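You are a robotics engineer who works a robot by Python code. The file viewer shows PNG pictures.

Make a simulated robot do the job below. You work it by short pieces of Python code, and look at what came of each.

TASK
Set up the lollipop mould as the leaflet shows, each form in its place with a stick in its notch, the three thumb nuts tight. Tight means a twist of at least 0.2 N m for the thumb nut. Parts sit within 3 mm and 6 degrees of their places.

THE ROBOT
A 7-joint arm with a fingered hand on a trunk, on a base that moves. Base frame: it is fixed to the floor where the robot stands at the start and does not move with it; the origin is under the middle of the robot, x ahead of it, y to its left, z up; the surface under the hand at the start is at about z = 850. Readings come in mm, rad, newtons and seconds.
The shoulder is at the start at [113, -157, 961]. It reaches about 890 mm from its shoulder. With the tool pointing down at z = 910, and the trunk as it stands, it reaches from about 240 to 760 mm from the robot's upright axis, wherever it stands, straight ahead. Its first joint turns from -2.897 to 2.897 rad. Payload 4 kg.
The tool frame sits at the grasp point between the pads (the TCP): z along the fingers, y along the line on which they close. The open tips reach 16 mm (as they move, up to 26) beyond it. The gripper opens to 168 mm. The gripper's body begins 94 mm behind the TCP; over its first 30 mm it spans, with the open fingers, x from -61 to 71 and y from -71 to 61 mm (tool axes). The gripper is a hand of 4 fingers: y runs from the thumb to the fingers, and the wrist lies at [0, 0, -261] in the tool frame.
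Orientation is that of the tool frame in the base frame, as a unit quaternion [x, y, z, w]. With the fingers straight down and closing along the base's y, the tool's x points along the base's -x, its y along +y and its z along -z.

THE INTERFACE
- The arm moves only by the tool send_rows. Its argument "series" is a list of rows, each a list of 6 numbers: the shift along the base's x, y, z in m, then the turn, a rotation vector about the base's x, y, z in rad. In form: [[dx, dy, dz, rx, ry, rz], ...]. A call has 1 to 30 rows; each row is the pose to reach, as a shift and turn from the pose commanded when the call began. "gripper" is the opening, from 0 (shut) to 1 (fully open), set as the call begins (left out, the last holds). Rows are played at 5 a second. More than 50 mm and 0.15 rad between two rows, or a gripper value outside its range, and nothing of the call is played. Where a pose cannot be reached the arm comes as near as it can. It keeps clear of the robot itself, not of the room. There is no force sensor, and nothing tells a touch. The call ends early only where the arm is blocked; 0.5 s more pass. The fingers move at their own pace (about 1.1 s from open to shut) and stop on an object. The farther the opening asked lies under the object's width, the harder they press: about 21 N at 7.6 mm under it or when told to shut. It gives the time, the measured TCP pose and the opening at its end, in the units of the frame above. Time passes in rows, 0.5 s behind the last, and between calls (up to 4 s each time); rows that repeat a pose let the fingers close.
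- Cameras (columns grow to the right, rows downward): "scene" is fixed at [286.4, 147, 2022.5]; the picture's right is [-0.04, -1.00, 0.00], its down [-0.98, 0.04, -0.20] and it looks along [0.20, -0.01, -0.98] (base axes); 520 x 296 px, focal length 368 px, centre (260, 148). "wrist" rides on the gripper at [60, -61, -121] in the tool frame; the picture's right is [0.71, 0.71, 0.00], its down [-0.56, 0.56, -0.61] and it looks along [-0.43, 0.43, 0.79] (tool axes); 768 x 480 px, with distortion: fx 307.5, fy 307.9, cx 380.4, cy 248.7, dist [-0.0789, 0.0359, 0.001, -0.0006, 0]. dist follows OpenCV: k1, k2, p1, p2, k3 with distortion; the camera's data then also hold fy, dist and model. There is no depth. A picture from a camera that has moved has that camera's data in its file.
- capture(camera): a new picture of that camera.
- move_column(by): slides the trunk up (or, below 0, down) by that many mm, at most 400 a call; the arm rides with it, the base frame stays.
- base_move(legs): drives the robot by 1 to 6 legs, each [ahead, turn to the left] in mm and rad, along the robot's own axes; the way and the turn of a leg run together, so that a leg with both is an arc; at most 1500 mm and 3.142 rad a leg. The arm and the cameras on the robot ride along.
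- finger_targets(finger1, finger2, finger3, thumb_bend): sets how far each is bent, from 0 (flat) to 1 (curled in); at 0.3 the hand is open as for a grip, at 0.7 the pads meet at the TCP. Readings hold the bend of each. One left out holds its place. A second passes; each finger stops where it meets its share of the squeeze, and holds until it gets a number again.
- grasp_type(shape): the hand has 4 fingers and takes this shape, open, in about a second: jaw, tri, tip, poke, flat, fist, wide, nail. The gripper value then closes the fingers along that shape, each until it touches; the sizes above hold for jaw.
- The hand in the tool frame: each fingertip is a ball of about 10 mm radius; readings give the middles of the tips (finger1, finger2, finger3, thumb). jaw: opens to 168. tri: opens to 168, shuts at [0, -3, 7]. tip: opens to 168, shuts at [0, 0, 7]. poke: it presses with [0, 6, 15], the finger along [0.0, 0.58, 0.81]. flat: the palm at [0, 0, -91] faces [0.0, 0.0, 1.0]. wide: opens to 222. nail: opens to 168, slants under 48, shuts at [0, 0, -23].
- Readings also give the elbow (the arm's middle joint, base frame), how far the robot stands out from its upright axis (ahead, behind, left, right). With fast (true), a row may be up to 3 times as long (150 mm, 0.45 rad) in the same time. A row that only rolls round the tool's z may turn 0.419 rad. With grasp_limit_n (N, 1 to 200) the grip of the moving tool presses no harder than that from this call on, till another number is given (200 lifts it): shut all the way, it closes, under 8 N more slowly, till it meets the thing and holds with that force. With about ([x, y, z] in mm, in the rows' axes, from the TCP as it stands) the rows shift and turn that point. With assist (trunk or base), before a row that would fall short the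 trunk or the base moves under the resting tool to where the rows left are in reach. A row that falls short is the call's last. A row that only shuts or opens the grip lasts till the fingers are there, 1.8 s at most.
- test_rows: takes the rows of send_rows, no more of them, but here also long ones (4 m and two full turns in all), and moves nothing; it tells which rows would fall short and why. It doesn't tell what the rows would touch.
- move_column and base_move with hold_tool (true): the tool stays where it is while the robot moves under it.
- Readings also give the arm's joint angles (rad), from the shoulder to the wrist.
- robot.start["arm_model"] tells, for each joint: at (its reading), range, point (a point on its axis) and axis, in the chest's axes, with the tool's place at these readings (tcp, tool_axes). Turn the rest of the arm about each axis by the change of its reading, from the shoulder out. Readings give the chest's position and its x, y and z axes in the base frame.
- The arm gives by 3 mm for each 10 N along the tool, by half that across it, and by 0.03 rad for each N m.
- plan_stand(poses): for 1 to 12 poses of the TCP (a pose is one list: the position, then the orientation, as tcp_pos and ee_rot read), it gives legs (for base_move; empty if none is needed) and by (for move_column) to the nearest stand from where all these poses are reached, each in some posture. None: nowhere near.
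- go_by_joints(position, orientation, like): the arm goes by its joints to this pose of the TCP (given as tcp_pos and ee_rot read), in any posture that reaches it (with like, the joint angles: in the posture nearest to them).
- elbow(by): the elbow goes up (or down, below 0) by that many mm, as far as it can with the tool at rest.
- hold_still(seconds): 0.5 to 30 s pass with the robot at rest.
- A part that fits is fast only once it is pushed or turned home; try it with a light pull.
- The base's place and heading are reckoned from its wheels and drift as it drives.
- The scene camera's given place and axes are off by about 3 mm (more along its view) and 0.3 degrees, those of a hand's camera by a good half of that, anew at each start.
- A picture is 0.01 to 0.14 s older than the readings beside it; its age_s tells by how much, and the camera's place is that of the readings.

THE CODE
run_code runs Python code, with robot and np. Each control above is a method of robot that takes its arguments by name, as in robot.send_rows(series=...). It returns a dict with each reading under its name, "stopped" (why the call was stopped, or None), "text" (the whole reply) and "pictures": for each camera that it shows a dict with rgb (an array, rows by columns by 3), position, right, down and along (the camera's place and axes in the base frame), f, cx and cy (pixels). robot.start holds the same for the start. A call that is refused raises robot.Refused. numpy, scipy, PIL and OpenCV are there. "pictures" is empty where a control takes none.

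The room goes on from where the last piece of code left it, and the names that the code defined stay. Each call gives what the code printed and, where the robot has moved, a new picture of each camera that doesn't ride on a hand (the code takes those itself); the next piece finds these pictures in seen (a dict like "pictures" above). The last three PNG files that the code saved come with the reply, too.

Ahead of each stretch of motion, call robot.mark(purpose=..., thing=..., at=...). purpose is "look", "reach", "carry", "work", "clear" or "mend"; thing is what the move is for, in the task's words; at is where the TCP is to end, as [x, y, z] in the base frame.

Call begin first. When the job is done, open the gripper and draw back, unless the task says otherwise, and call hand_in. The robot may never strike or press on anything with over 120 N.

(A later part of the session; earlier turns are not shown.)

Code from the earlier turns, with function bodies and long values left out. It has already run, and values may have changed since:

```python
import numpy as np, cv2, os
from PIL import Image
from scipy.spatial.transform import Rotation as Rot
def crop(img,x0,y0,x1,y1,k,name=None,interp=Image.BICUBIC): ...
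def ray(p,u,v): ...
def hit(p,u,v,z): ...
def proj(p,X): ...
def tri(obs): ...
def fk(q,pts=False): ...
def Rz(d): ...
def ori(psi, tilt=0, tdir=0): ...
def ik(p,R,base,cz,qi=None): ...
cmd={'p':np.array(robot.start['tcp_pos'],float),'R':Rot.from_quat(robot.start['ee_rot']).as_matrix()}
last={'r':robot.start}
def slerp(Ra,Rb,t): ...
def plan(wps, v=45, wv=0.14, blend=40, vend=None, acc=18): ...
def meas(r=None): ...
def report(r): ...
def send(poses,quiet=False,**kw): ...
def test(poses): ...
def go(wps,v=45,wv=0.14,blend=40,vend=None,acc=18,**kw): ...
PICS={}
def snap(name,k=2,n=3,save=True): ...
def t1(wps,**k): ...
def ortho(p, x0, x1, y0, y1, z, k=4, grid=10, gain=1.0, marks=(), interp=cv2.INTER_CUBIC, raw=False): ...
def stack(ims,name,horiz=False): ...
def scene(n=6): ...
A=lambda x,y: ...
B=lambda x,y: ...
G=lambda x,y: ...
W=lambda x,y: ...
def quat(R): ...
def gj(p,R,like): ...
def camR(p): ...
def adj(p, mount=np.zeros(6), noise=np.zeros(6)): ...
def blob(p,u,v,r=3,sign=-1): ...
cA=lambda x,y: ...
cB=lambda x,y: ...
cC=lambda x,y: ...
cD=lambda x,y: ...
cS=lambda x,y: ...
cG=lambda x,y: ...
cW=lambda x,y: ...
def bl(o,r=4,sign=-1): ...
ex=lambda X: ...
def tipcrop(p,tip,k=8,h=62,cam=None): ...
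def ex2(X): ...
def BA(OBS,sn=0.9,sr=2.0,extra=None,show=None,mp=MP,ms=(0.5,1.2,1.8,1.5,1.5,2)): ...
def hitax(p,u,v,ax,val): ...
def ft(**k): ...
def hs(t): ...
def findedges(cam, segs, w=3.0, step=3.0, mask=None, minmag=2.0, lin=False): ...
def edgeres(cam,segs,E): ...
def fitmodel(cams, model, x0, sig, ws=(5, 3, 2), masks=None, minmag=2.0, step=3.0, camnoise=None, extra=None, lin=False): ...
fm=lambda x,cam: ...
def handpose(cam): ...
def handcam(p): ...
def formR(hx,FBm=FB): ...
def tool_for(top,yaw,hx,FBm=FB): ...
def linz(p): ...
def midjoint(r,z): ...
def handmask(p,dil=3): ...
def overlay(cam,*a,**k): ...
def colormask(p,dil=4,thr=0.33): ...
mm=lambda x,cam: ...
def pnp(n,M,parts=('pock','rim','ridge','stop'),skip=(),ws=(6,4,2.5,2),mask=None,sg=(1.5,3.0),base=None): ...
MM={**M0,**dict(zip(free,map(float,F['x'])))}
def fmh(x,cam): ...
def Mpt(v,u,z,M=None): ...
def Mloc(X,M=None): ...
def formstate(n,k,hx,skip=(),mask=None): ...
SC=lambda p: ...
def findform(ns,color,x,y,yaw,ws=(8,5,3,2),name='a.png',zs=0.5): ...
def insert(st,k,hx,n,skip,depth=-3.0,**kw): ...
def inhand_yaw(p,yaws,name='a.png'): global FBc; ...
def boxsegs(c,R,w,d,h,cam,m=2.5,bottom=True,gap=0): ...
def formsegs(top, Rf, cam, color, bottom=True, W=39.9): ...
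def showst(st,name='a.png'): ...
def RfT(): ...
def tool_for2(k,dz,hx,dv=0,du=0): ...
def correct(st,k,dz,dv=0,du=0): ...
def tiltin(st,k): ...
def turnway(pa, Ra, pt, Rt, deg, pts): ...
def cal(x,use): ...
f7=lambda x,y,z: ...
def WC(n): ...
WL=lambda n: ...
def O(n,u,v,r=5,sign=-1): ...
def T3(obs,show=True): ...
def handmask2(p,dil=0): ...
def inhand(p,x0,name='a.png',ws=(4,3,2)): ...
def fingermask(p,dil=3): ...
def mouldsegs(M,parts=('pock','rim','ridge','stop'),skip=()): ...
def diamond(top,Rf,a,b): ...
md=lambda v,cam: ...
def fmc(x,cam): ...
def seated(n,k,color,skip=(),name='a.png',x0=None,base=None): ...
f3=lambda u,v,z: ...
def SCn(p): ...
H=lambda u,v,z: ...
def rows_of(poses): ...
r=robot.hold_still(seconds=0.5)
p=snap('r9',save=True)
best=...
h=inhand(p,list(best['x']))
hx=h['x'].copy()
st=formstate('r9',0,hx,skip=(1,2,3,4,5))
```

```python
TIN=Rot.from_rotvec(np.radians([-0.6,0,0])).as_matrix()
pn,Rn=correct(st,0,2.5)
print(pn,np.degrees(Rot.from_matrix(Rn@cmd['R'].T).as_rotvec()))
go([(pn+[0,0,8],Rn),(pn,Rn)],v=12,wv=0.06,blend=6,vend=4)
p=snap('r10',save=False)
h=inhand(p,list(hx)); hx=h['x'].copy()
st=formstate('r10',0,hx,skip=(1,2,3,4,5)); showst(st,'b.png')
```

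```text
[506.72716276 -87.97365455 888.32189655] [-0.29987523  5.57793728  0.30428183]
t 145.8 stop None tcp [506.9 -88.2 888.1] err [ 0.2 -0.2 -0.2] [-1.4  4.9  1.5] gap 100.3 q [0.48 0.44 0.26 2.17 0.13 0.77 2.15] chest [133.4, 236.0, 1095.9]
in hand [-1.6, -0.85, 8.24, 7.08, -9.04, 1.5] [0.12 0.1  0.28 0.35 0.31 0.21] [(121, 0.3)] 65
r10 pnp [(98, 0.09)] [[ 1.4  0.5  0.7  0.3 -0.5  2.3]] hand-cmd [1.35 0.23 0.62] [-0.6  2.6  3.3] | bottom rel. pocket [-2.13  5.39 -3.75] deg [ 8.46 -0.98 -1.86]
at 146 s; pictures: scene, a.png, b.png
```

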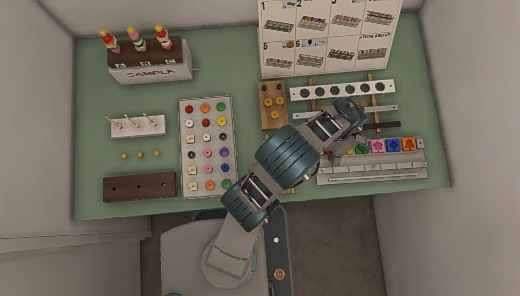

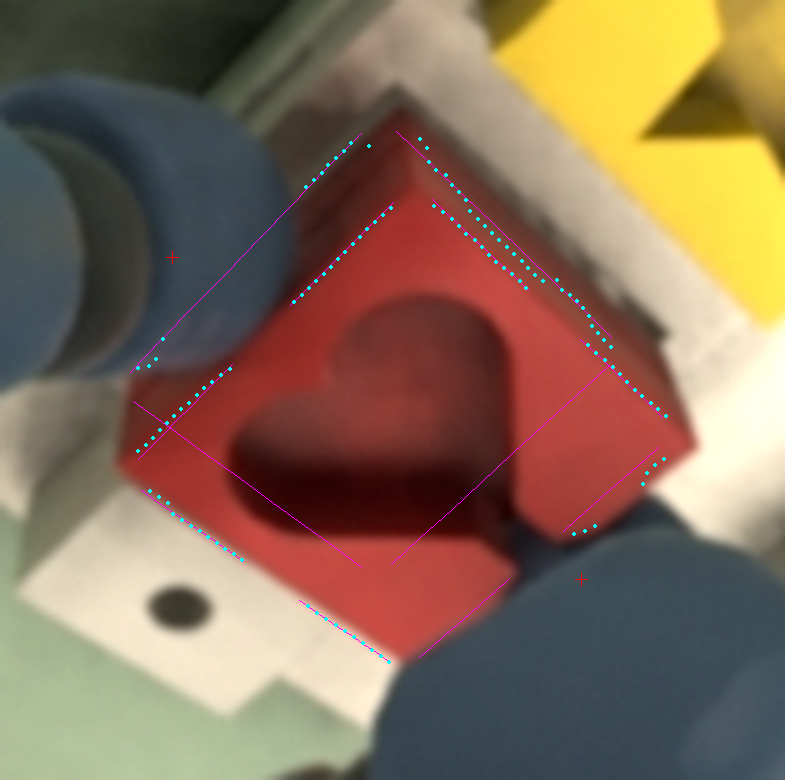

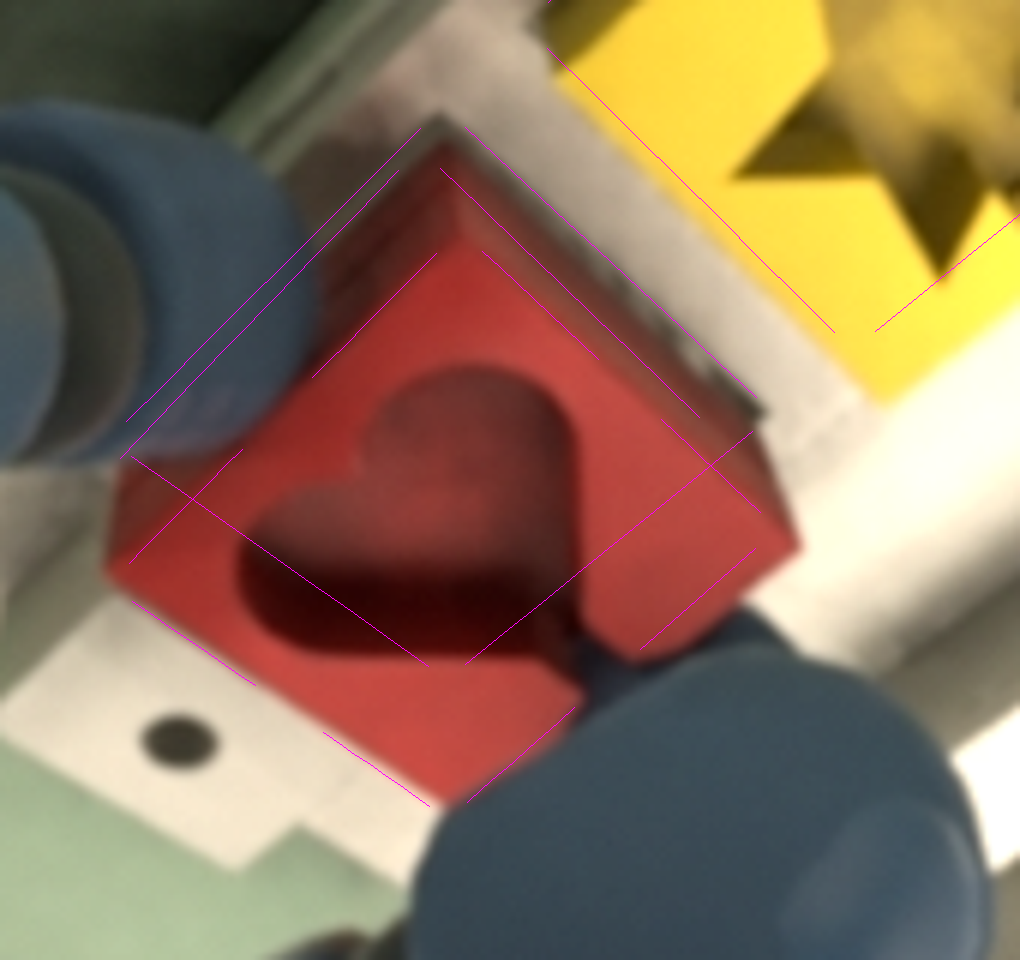

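```python
hx=np.array([1.23,-3.01,1.2,6.04,-0.15,0.14])
print(PICS['r10']['tips'])
st=formstate('r10',0,hx,skip=(1,2,3,4,5)); showst(st,'b.png')
```

```text
[[111.2, 0.3, -5.4], [0.5, 22.6, 7.3], [23.4, 0.0, -52.1], [-0.2, -31.6, 5.0]]
r10 pnp [(98, 0.09)] [[ 1.4  0.5  0.7  0.3 -0.5  2.3]] hand-cmd [1.35 0.23 0.62] [-0.6  2.6  3.3] | bottom rel. pocket [ 0.41 -0.1   2.85] deg [-0.34  0.08 -0.03]
at 146 s; pictures: b.png
```

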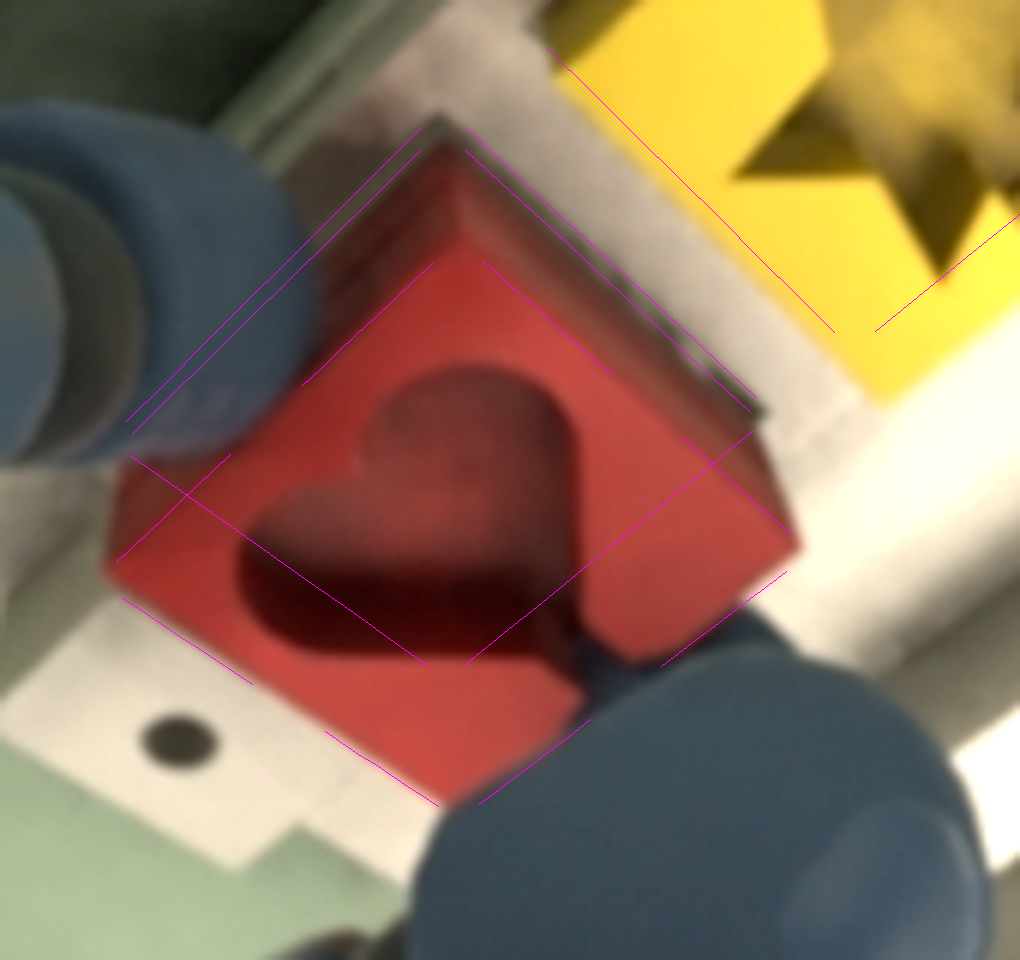

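```python
pn,Rn=correct(st,0,-3.0); Rn=cmd['R'].copy()
pn=cmd['p']+np.array([-0.4,0.1,-5.9])
send([(cmd['p']+[-0.4,0.1,-1.2],Rn),(cmd['p']+[-0.4,0.1,-2.8],Rn),(cmd['p']+[-0.4,0.1,-4.4],Rn),(pn,Rn)])
p=snap('r11',save=False); print(p['tips'])
st=formstate('r11',0,hx,skip=(1,2,3,4,5)); showst(st,'b.png')
f,im=seated('r11',0,'red',skip=(1,2,3,4,5),x0=[0,0,15,0,0,0])
```

```text
t 147.1 stop None tcp [510.2 -87.6 887.4] err [3.9 0.3 5. ] [-6.8 -6.4  4.6] gap 102.3 q [0.48 0.45 0.26 2.17 0.12 0.75 2.15] chest [134.6, 236.7, 1097.4]
[[113.7, 0.0, -6.7], [0.2, 26.4, 8.2], [23.4, 0.0, -52.1], [0.5, -27.5, 6.5]]
r11 pnp [(85, 0.07)] [[-0.2 -0.1 -0.8  0.1 -1.2  3.1]] hand-cmd [ 3.67 -0.07  4.13] [-6.7 -7.6  7.8] | bottom rel. pocket [ 2.52 -0.44  0.5 ] deg [-0.7  -0.51  0.22]
r11 red top rel. pocket [-1.19, 0.5, 14.94, -0.07, 0.97, 0.12] [(77, 0.14)] hand-cmd [ 3.67 -0.07  4.13]
at 147 s; pictures: scene, b.png, a.png
```

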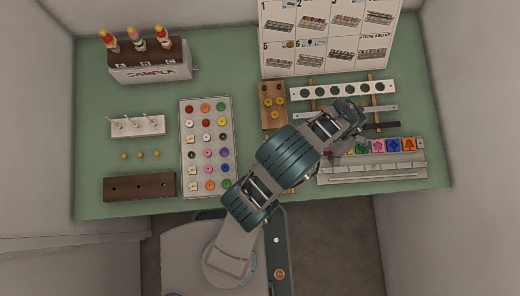

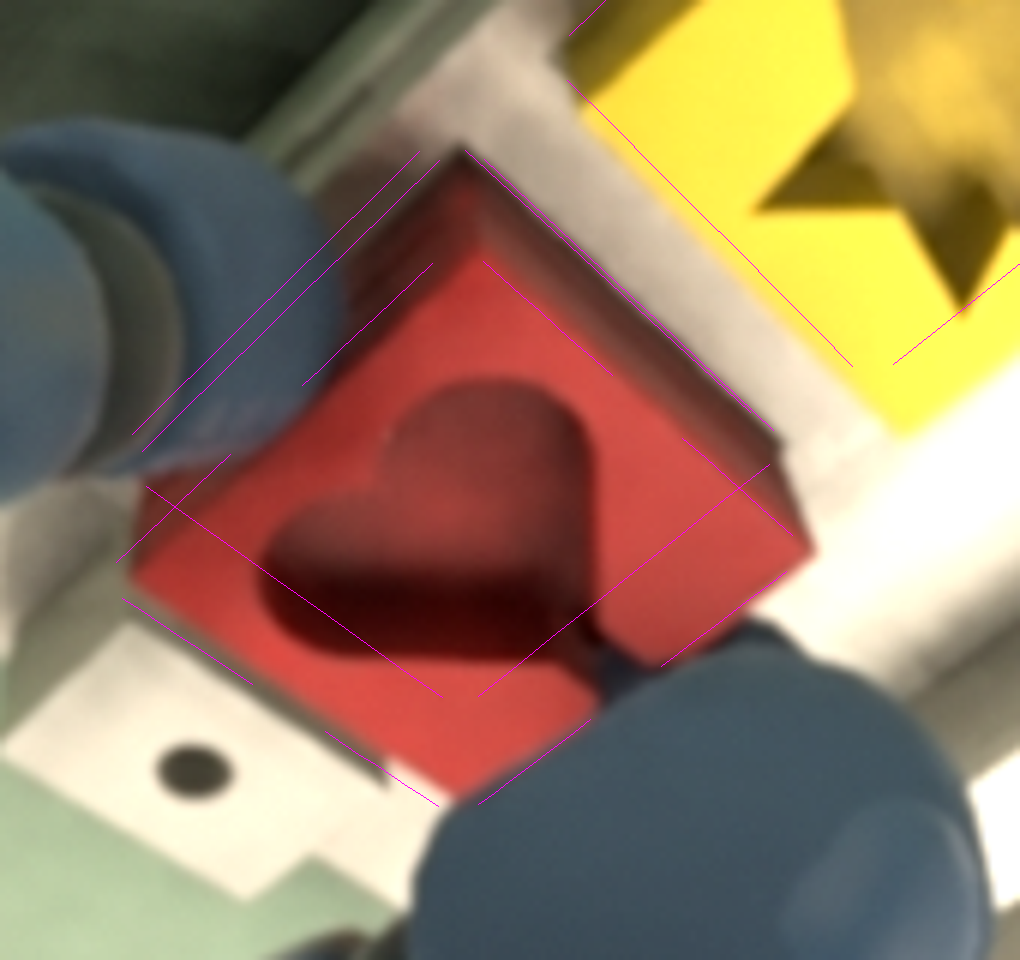

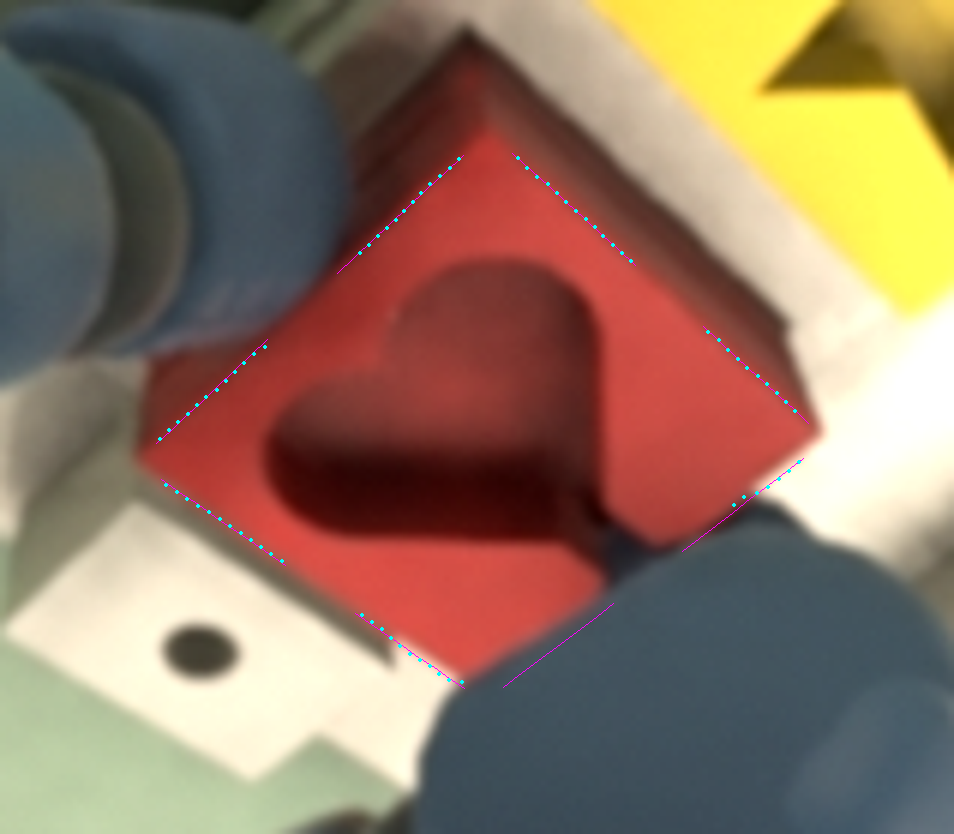

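```python
print(f['sd'].round(2))
c=st['q']['cams'][0]
im=PICS['r11']['rgb'].astype(float)/255
g=(np.clip(im*1.0,0,1)**0.6*255).astype(np.uint8)
Image.fromarray(g[140:280,305:455]).resize((1200,1120),Image.BICUBIC).save('a.png')
Image.fromarray(PICS['r11']['rgb']).resize((1536,960),Image.BICUBIC).save('b.png')
for x0 in ([1.2,0.3,1.5,7,0,0],[1.2,0.3,3,7,0,0]):
    h_=inhand(PICS['r11'],x0,name=None,ws=(2,2,1.5)); s_=formstate('r11',0,h_['x'],skip=(1,2,3,4,5))
```

```text
[0.24 0.18 0.4  0.42 0.49 0.21]
in hand [-2.21, 3.22, 11.36, 1.11, -8.87, -0.66] [0.11 0.12 0.28 0.4  0.24 0.2 ] [(112, 0.21)] 75
r11 pnp [(85, 0.07)] [[-0.2 -0.1 -0.8  0.1 -1.2  3.1]] hand-cmd [ 3.67 -0.07  4.13] [-6.7 -7.6  7.8] | bottom rel. pocket [-6.22  5.51 -8.83] deg [8.04 4.44 0.56]
in hand [-1.0, 2.04, 8.29, 0.84, -4.7, -0.75] [0.13 0.13 0.33 0.36 0.36 0.22] [(104, 0.3)] 57
r11 pnp [(85, 0.07)] [[-0.2 -0.1 -0.8  0.1 -1.2  3.1]] hand-cmd [ 3.67 -0.07  4.13] [-6.7 -7.6  7.8] | bottom rel. pocket [-4.83  3.06 -6.  ] deg [3.87 4.71 0.86]
at 147 s; pictures: a.png, b.png
```

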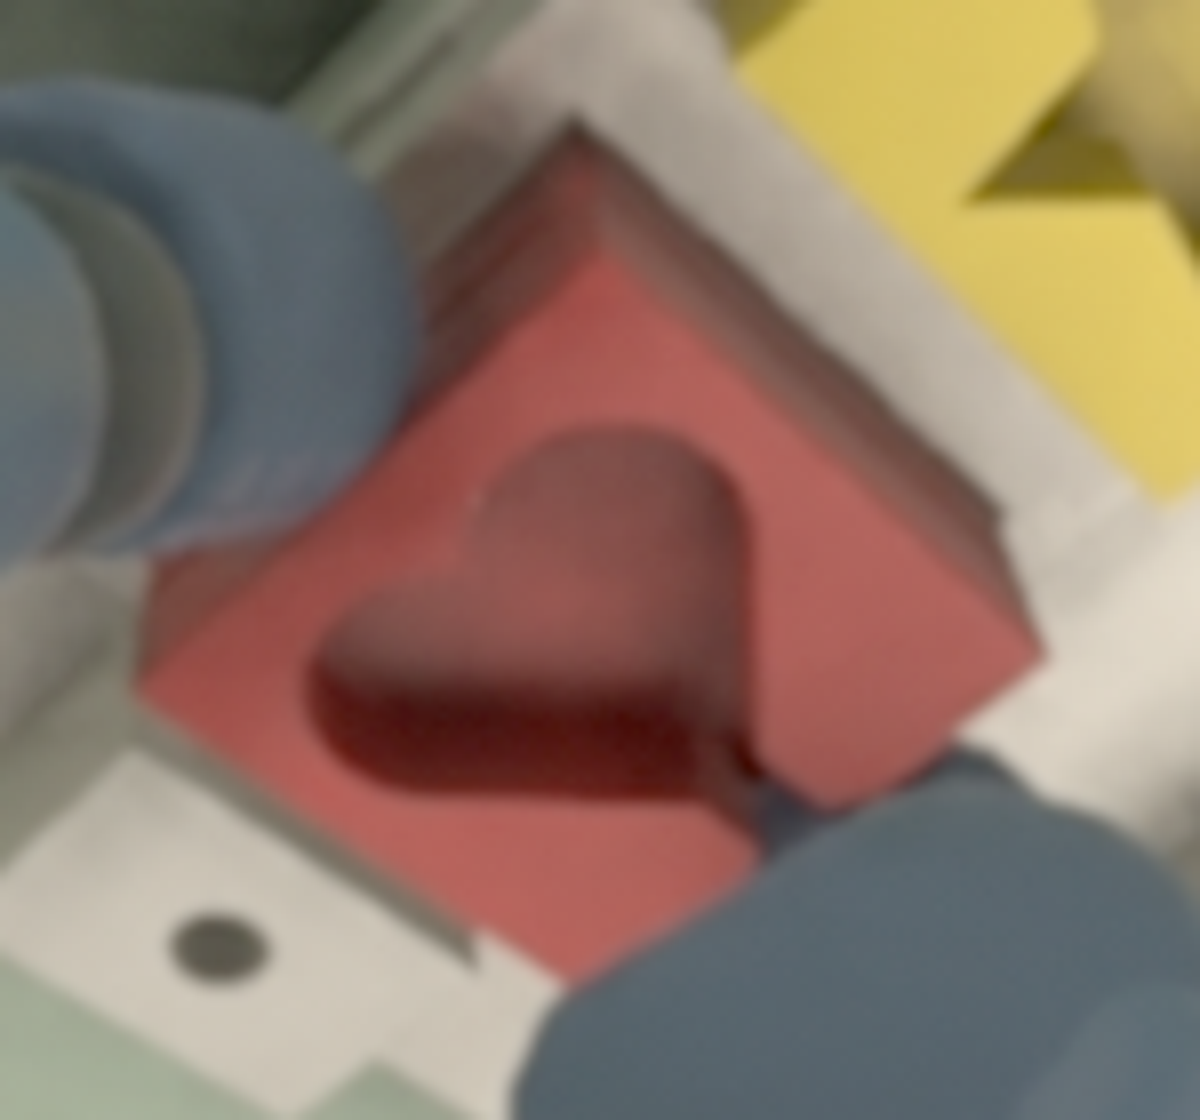

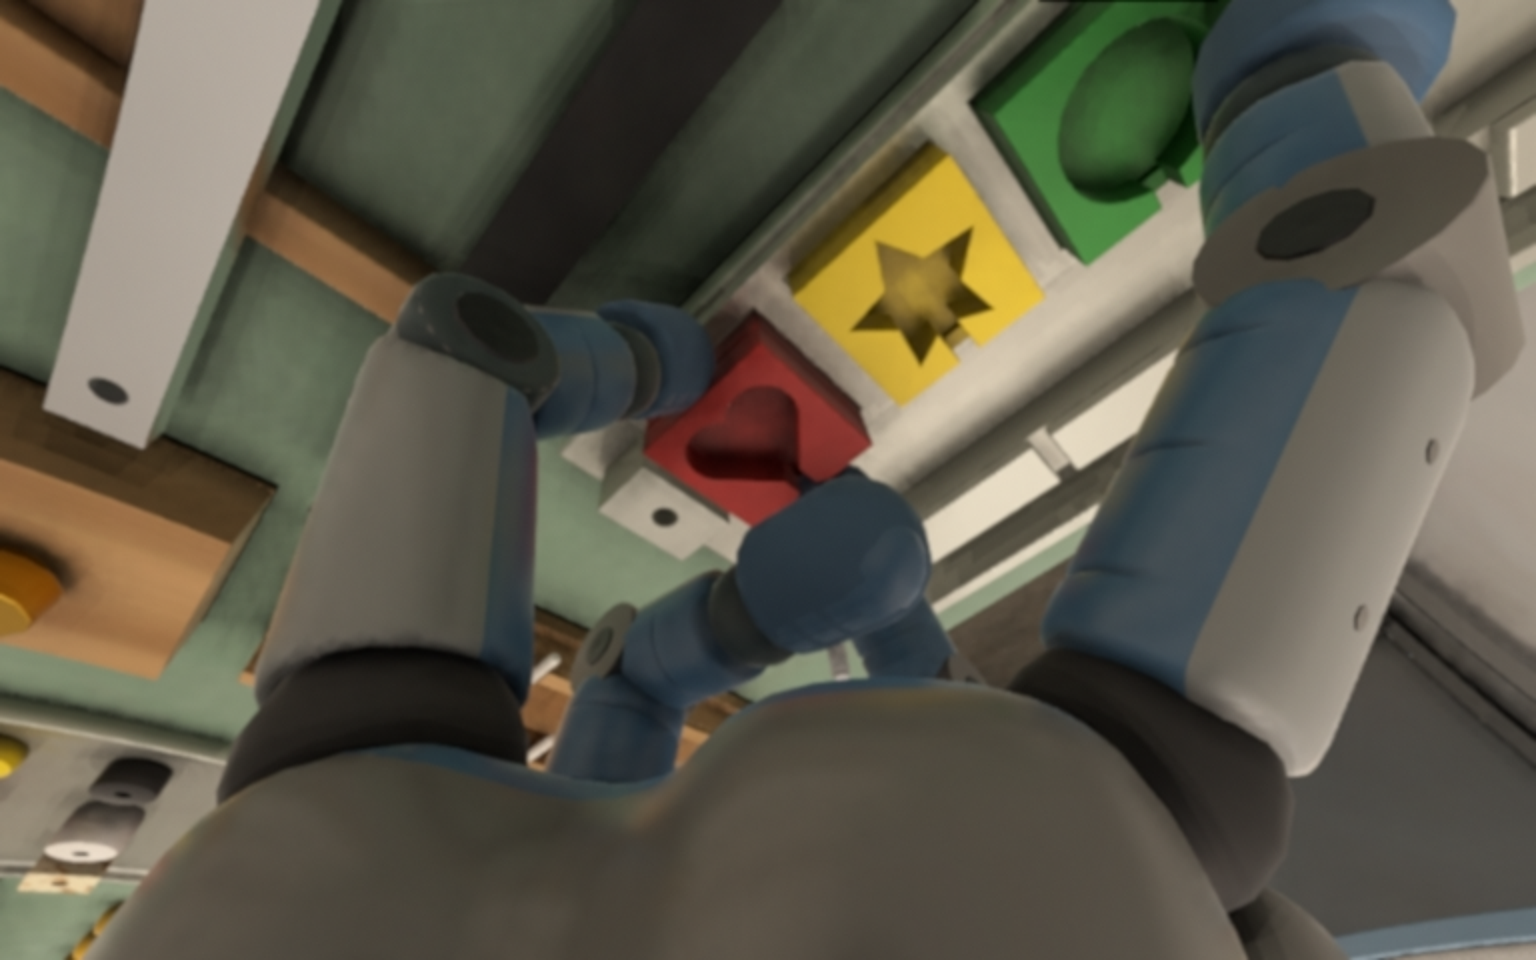

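```python
send([(cmd['p']+[0.7,0,2.0],cmd['R']),(cmd['p']+[1.2,0,3.8],cmd['R'])])
print(last['r']['fingertips'])
robot.mark(purpose='clear',thing='red form',at=[float(x) for x in cmd['p']+[0,0,40]])
ft(finger2=.58,thumb_bend=.58)
p=snap('r12',save=False)
f,im=seated('r12',0,'red',skip=(1,2,3,4,5),x0=[0,0,13,0,0,0])
```

```text
t 148.0 stop None tcp [506.4 -88.7 886.4] err [-1.1 -0.8  0.2] [-1.5  4.9 -1.4] gap 111.7 q [0.48 0.45 0.26 2.17 0.13 0.76 2.15] chest [133.9, 237.8, 1095.9]
[[121.3, -0.2, -10.4], [-0.1, 21.2, 6.0], [23.4, 0.0, -52.1], [-0.2, -33.2, 4.9]]
t 149.3 None [0.02, 0.57, 1.0, 0.57] [[125.7, -0.8, -14.4], [-0.6, 36.6, 6.0], [23.4, 0.0, -52.1], [-0.1, -37.1, 6.6]] 117.6 fingers [508.3, -88.1, 885.8]
r12 red top rel. pocket [0.54, 0.21, 13.23, 0.94, 8.21, 0.08] [(99, 0.13)] hand-cmd [ 0.97 -0.16  0.03]
at 149 s; pictures: scene, a.png
```

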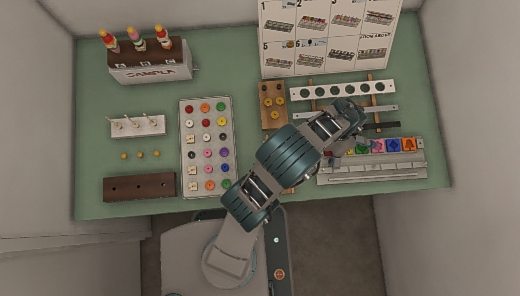

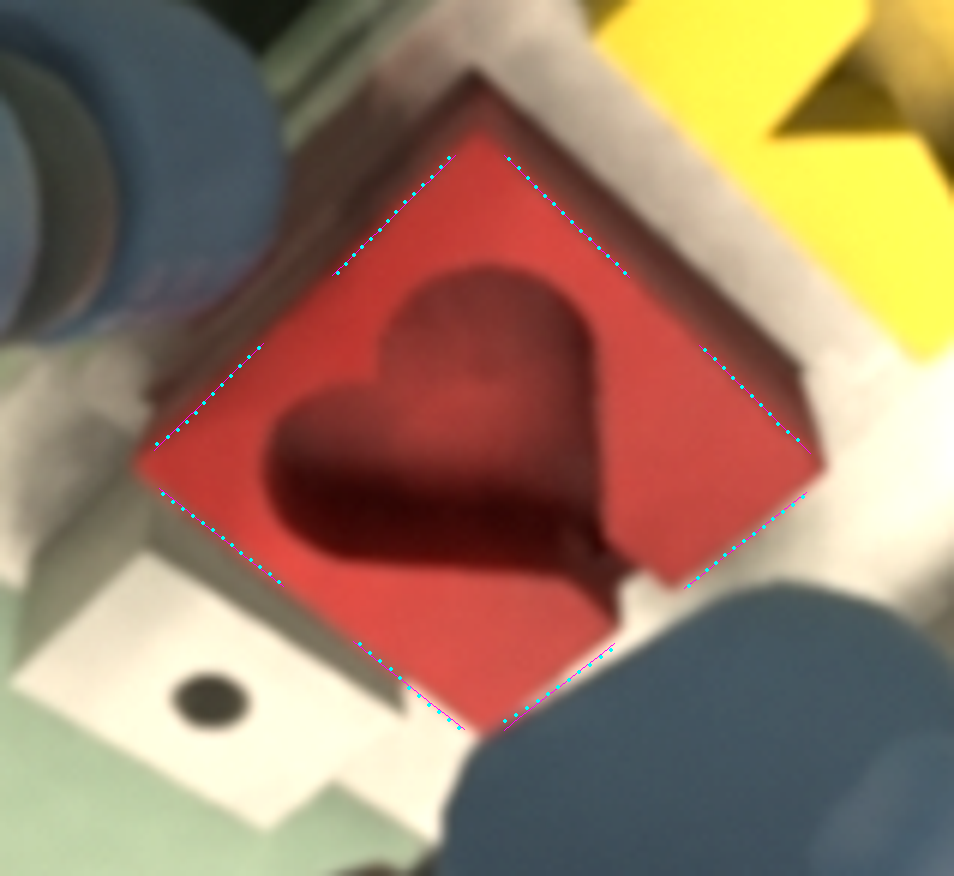

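```python
q=pnp('r12',MM,skip=(1,2,3,4,5)); tp,tR=handpose(q['cams'][0])
T=np.array(last['r']['fingertips']); b2=tp+tR@T[1]; bt=tp+tR@T[3]
print(Mloc(b2),Mloc(bt),Mloc(tp+tR@T[0]))
dv=40.8-Mloc(b2)[0]; dz=880.5-b2[2]; print(dv,dz)
```

```text
[ 27.93498407 126.42180153 884.13907615] [101.16156299 126.04016441 875.77113183] [6.76218529e+01 3.93193764e-01 9.01699044e+02]
12.86501593014501 -3.639076148307595
at 149 s; pictures: none, as the robot has not moved
```

```python
Rl=ori(-269.2); off=tp-cmd['p']
def forball(v,u,z,R,i=1): return Mpt(v,u,z)-R@T[i]-off
pa_=forball(35.5,125.5,880.7,Rl); pb_=forball(40.8,125.5,880.5,Rl); pc_=forball(36,125.5,881.5,Rl)
robot.mark(purpose='mend',thing='red form',at=[float(x) for x in pb_])
Rm=slerp(cmd['R'],Rl,0.5); pm=forball(31.5,126,882.5,Rm)
send([(pm,Rm),(pa_,Rl),(pa_+(pb_-pa_)*0.4,Rl),(pa_+(pb_-pa_)*0.75,Rl),(pb_,Rl),(pb_,Rl),((pb_+pc_)/2,Rl),(pc_,Rl)])
p=snap('r13',save=False)
f,im=seated('r13',0,'red',skip=(1,2,3,4,5),x0=[0,0,12.5,0,0,0])
```

```text
t 151.4 stop None tcp [515.7 -88.7 887.8] err [0.5 0.1 0.3] [-4.2 -1.4  0.2] gap 117.7 q [0.5  0.5  0.22 2.22 0.   0.7  2.16] chest [134.2, 237.8, 1096.1]
r13 red top rel. pocket [0.09, 0.16, 11.43, -0.22, 0.21, 0.07] [(78, 0.08)] hand-cmd [0.44 0.51 0.19]
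at 151 s; pictures: scene, a.png
```

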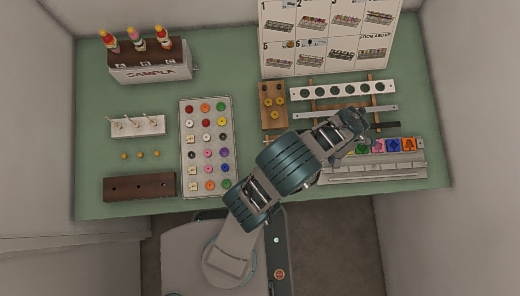

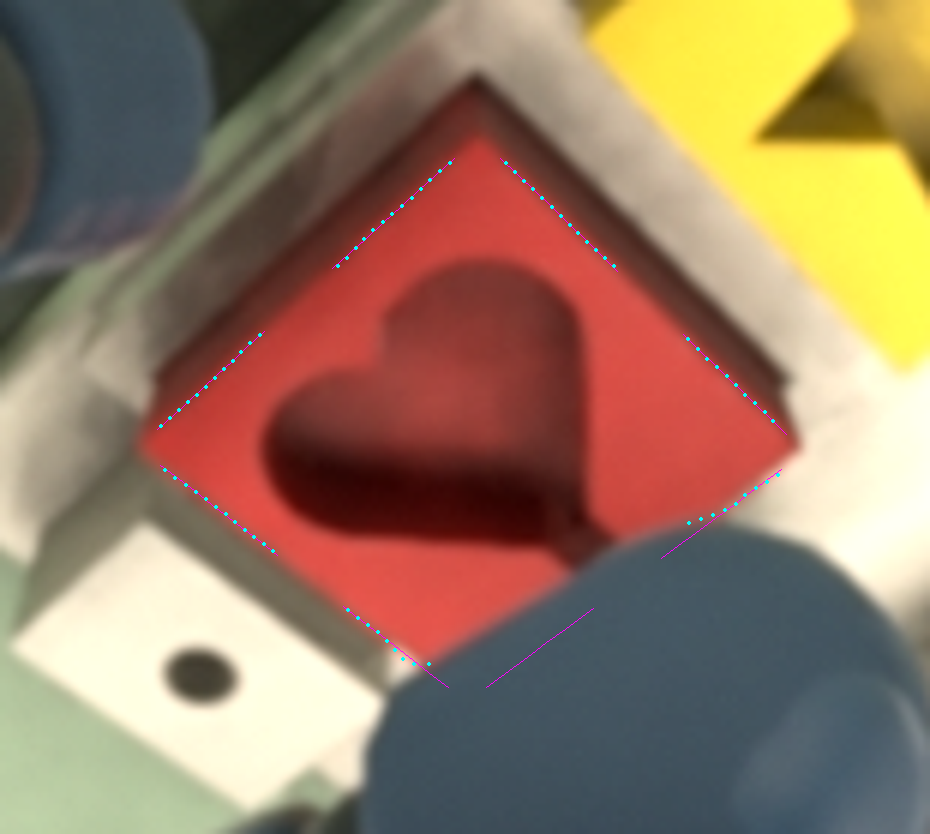

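```python
ims=[]
for n in ['o4','p2','b1']:
    c=WC(n); ims.append(ortho(c,370,590,0,150,871,k=3,gain=1.3))
stack(ims,'a.png',horiz=True)
```

```text
at 151 s; pictures: a.png
```

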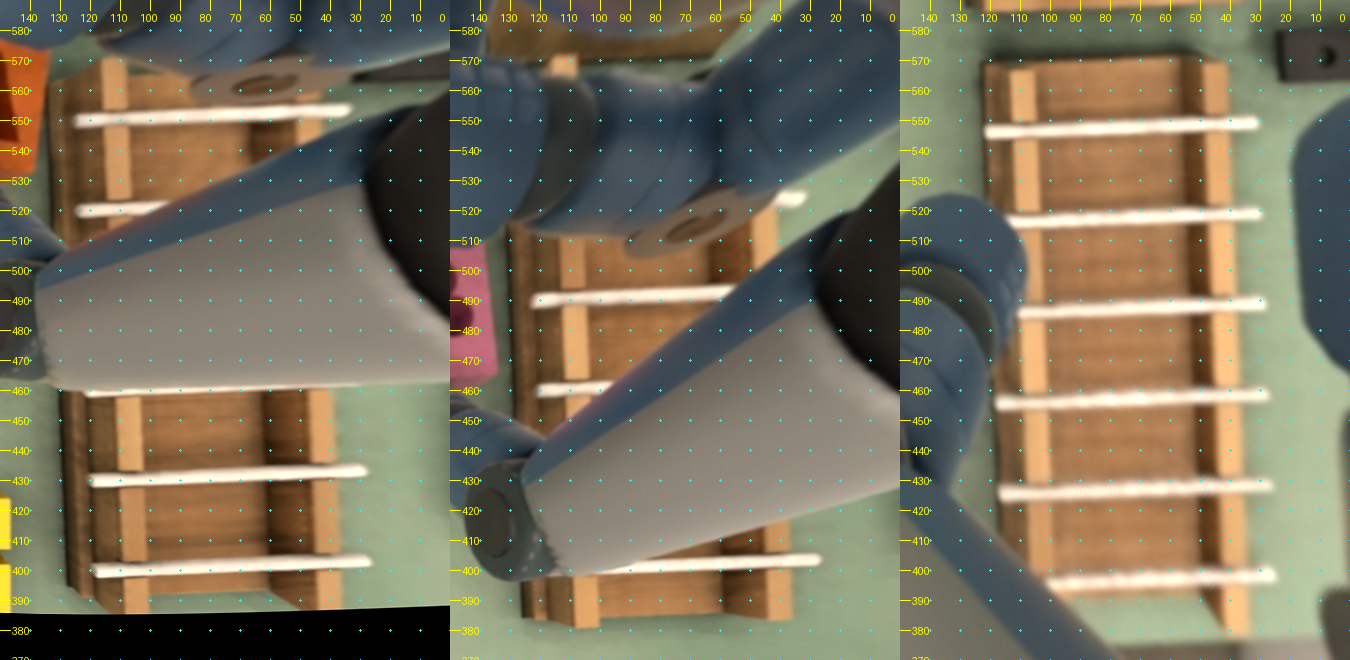

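```python
Rs=ori(-88.2); ph=np.array([545,85,935.])
go([(cmd['p']+[-3,0,34],cmd['R'])],v=20,vend=18)
robot.mark(purpose='reach',thing='stick',at=[547.,85.,880.])
pa,Ra=cmd['p'].copy(),cmd['R'].copy()
wps=turnway(pa,Ra,ph,Rs,181,[(0.12,pa+[2,15,14]),(0.6,(535,20,938)),(1.0,ph)])
poses=plan(wps,v=45,wv=0.148,blend=30); print(len(poses),test(poses).split('\n')[0])
r=send(poses,gripper=0.35); print(r['shape'],r['fingertips'])
p=snap('s0')
```

```text
t 152.5 stop None tcp [512.7 -88.  922.6] err [0.5 0.8 1.1] [-4.2 -1.4  0.2] gap 117.7 q [0.54 0.45 0.12 2.21 0.   0.81 2.17] chest [134.2, 237.8, 1096.0]
24 every row is in reach
t 157.6 stop None tcp [545.2  84.5 934.4] err [ 0.2 -0.5 -0.6] [ 0.1 -5.7  2.5] gap 57.7 q [ 0.66 -0.37 -0.19  2.5  -0.    0.83 -0.29] chest [134.1, 237.9, 1095.9]
tip [[123.2, -0.4, -12.9], [-0.3, 38.8, 6.6], [-124.1, 0.4, -13.0], [-0.4, -38.9, 6.8]]
at 158 s; pictures: scene, s0.png
```

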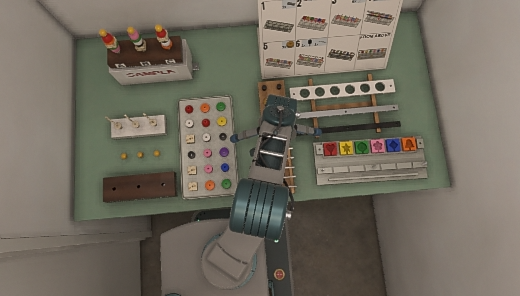

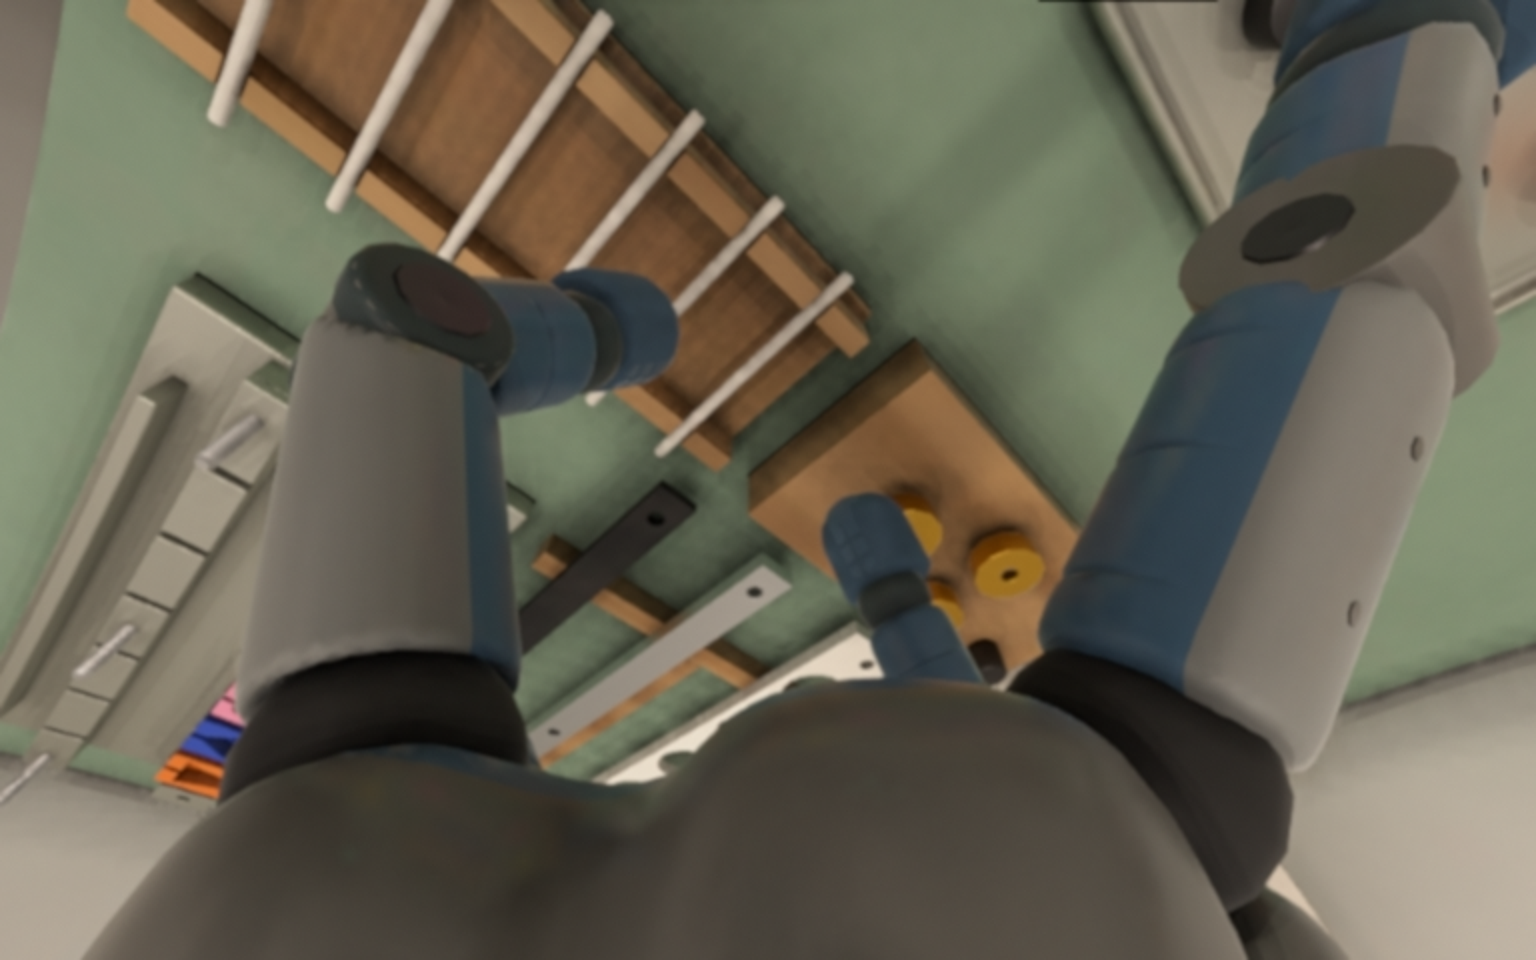

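```python
r=robot.base_move(legs=[[-108,1.23],[-200,0],[0,-1.26]],hold_tool=True); last['r']=r
print(r['text'])
```

```text
time: 182.4
tcp_pos: [546.1, 89.5, 934.4]
ee_rot: [0.694, 0.72, 0.002, 0.002]
finger_gap: 57.7
shape: tip
bend: [0.05, 0.56, 0.04, 0.56]
fingertips: [[123.2, -0.4, -12.9], [-0.3, 38.8, 6.6], [-124.1, 0.4, -13.0], [-0.4, -38.9, 6.8]]
joint angles: [0.164, -0.518, 0.246, 1.981, 0.003, 0.911, 0.332]
elbow: [313.7, -1.2, 1343.2]
trunk travel left (down, up): [-580.0, 10.0]
robot x, y, heading: [2.1, -15.0, 0.014]
stands out: [634.0, 255.0, 267.0, 267.0]
chest position: [-3.6, -13.5, 1095.0]
chest axes: [[0.9999, 0.016, -0.0001], [-0.016, 0.9999, -0.0001], [0.0001, 0.0001, 1.0]]
at 182 s; pictures: scene
```

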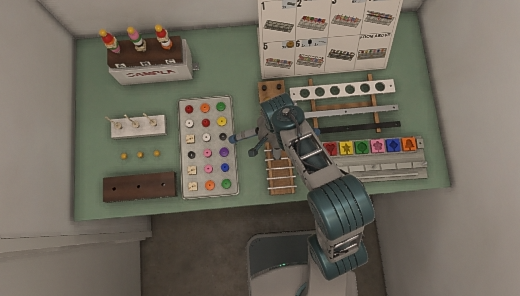

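```python
import re,json
def truecmd():
    L=[]
    for s in (np.arange(10)+0.5)/10-0.5:
        t=robot.test_rows(series=[[s/1000,s/1000,s/1000,0,0,0]])['text']
        L.append(np.array(json.loads(t.split('(base frame): ')[1].split('\n')[0]))-s)
    W=np.mean(L,0); T=np.array(last['r']['fingertips'])
    rr,rs=Rot.align_vectors(W-W.mean(0),T-T.mean(0)); R_=rr.as_matrix()
    return W.mean(0)-R_@T.mean(0),R_,rs
pc,Rc,rs=truecmd(); pm,Rm=meas()
print(pc,pm,rs,1000*Rot.from_matrix(Rc@Rm.T).as_rotvec(),1000*Rot.from_matrix(Rc@Rs.T).as_rotvec())
```

```text
[545.76981343  89.42702445 934.50022261] [546.1  89.5 934.4] 0.6465164148876823 [ 0.36540334  3.09418115 -3.81124708] [ 0.45175857 -2.56300892  1.5426072 ]
at 182 s; pictures: scene
```

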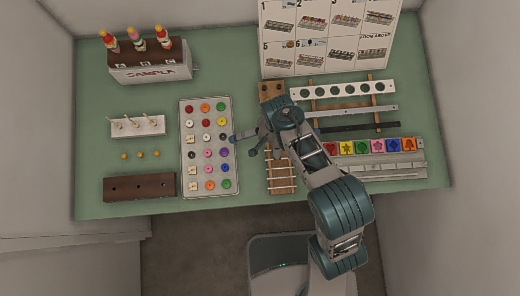

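```python
cmd['p']=pc.copy(); cmd['R']=slerp(Rc,Rm,0.4)
p=snap('s1')
ims=[ortho(WC(n),380,590,10,150,871,k=4,gain=1.2) for n in ('s0','s1')]
stack(ims,'a.png',horiz=True)
```

```text
at 182 s; pictures: s1.png, a.png
```

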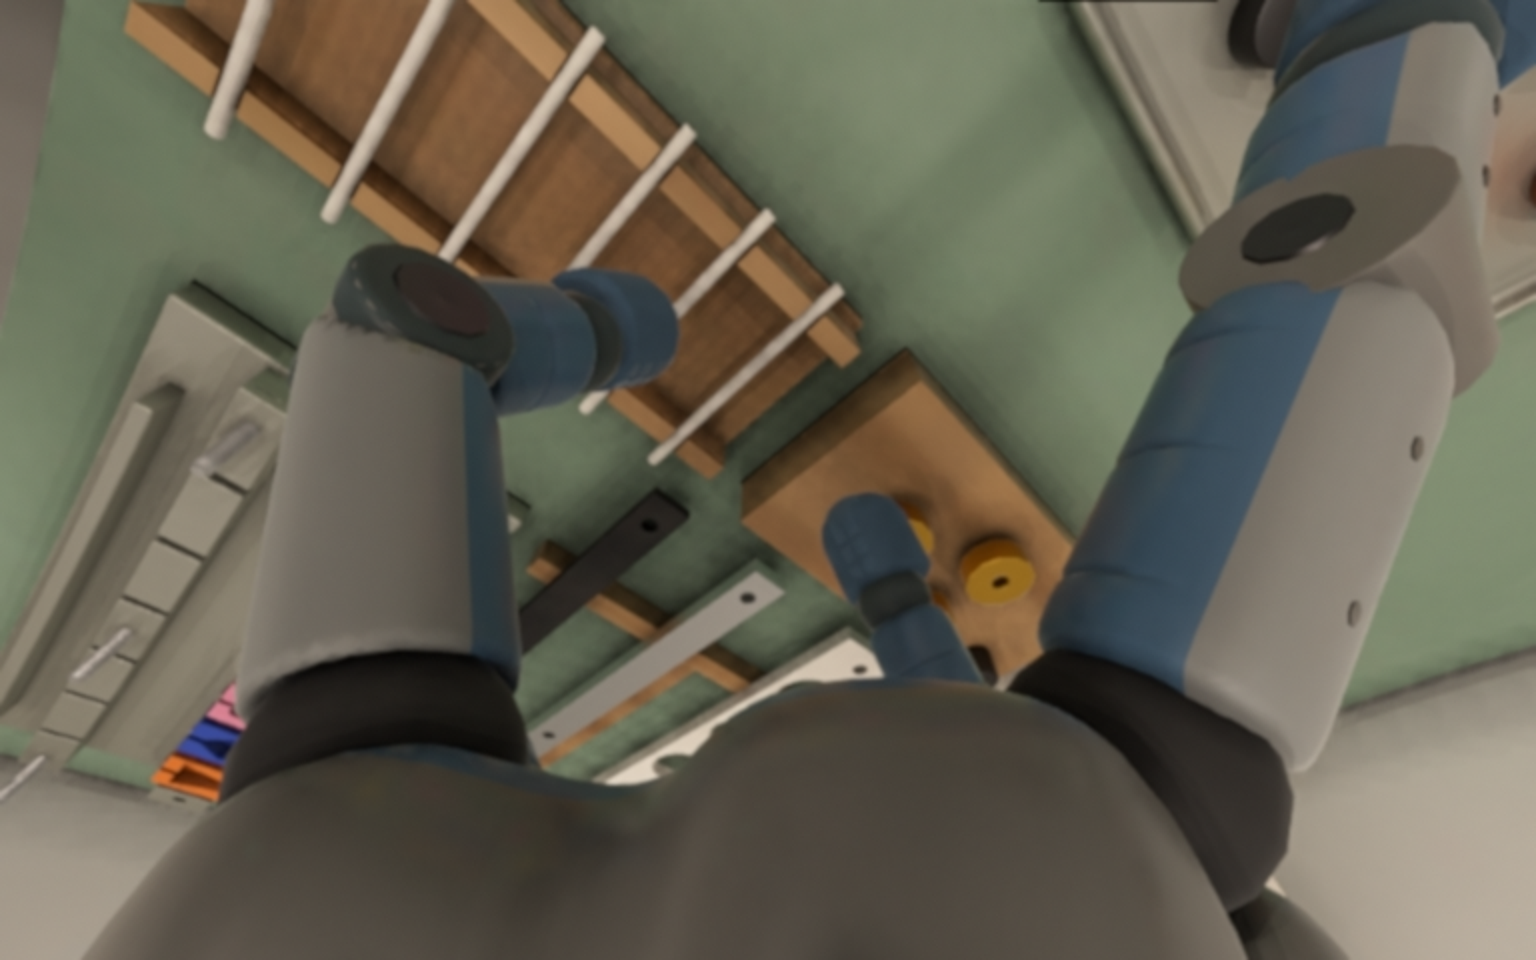

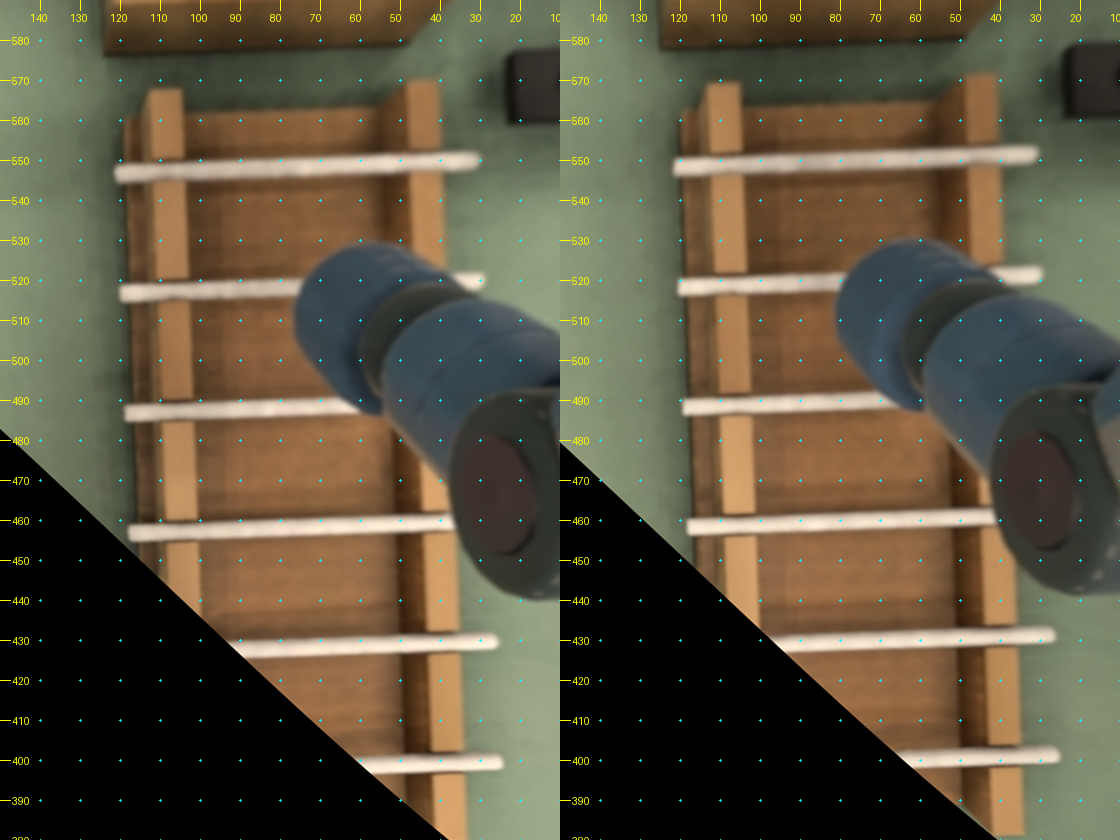

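```python
WH=[1/3**.5]*3
def cylsegs(C,d,L,D,cam,parts=None,ends=True,wt=WH):
    # silhouette of a white stick, middle C, direction d
    d=d/np.linalg.norm(d); v=cam['position']-C; n=np.cross(d,v); n/=np.linalg.norm(n); out=[]
    for a,b in (parts or [(-L/2+2,L/2-2)]):
        for s in(1,-1): out.append((C+a*d+s*n*D/2,C+b*d+s*n*D/2,wt,-s*n))
    if ends:
        w=np.cross(n,d); w*=np.sign(w@v)   # toward the camera, across the stick
        for s in(1,-1):
            E=C+s*d*L/2; away=np.sign(s*d@(E-cam['position']))   # end face turned away: near rim is the outline
            P=E+away*w*D/2*0.92; out.append((P-n*D*0.2,P+n*D*0.2,wt,-s*d))
    return out
def rackm(x,cam):
    out=[]; R_=Rz(x[3])
    for i in range(6):
        C=np.array([x[0],x[1],x[2]])+R_@[(i-5)*x[6],0,0]
        out+=cylsegs(C,R_[:,1],x[4],x[5],cam,parts=[(-44,-39),(-26,0),(0,26),(39,44)])
    return out
for n,x0 in (('s1',[550,76]),('s0',[548.4,75.6]),('b1',[547.5,76]),('o4',[552,80]),('p2',[552,80])):
    c=WL(n); f=fitmodel([c],rackm,[*x0,871,2,91,4,30],[3,3,3,2,3,1,0.001],ws=(4,3,2),masks=[handmask(PICS[n])],step=3)
    print(n,f['x'].round(2),f['sd'].round(2),f['rms'])
    if n=='s1': overlay(c,rackm(f['x'],c),E=f['E'][0],k=4,gain=1.1).save('a.png'); RK=f['x'].copy()
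```

```text
s1 [549.7   76.47 871.2    2.06  89.28   3.48  30.  ] [0.02 0.14 0.07 0.05 0.24 0.03 0.  ] [(282, 0.09)]
s0 [548.15  75.9  871.28   2.01  89.67   3.55  30.  ] [0.02 0.16 0.07 0.05 0.28 0.03 0.  ] [(285, 0.11)]
b1 [547.71  76.96 872.5    2.23  88.66   3.18  30.  ] [0.1  0.25 0.2  0.11 0.4  0.07 0.  ] [(210, 0.07)]
o4 [551.4   79.37 871.44   2.46  88.05   3.04  30.  ] [0.06 0.26 0.1  0.07 0.39 0.05 0.  ] [(134, 0.21)]
p2 [551.52  79.34 871.35   2.42  87.87   3.47  30.  ] [0.06 0.55 0.22 0.16 0.61 0.08 0.  ] [(58, 0.08)]
at 182 s; pictures: a.png
```

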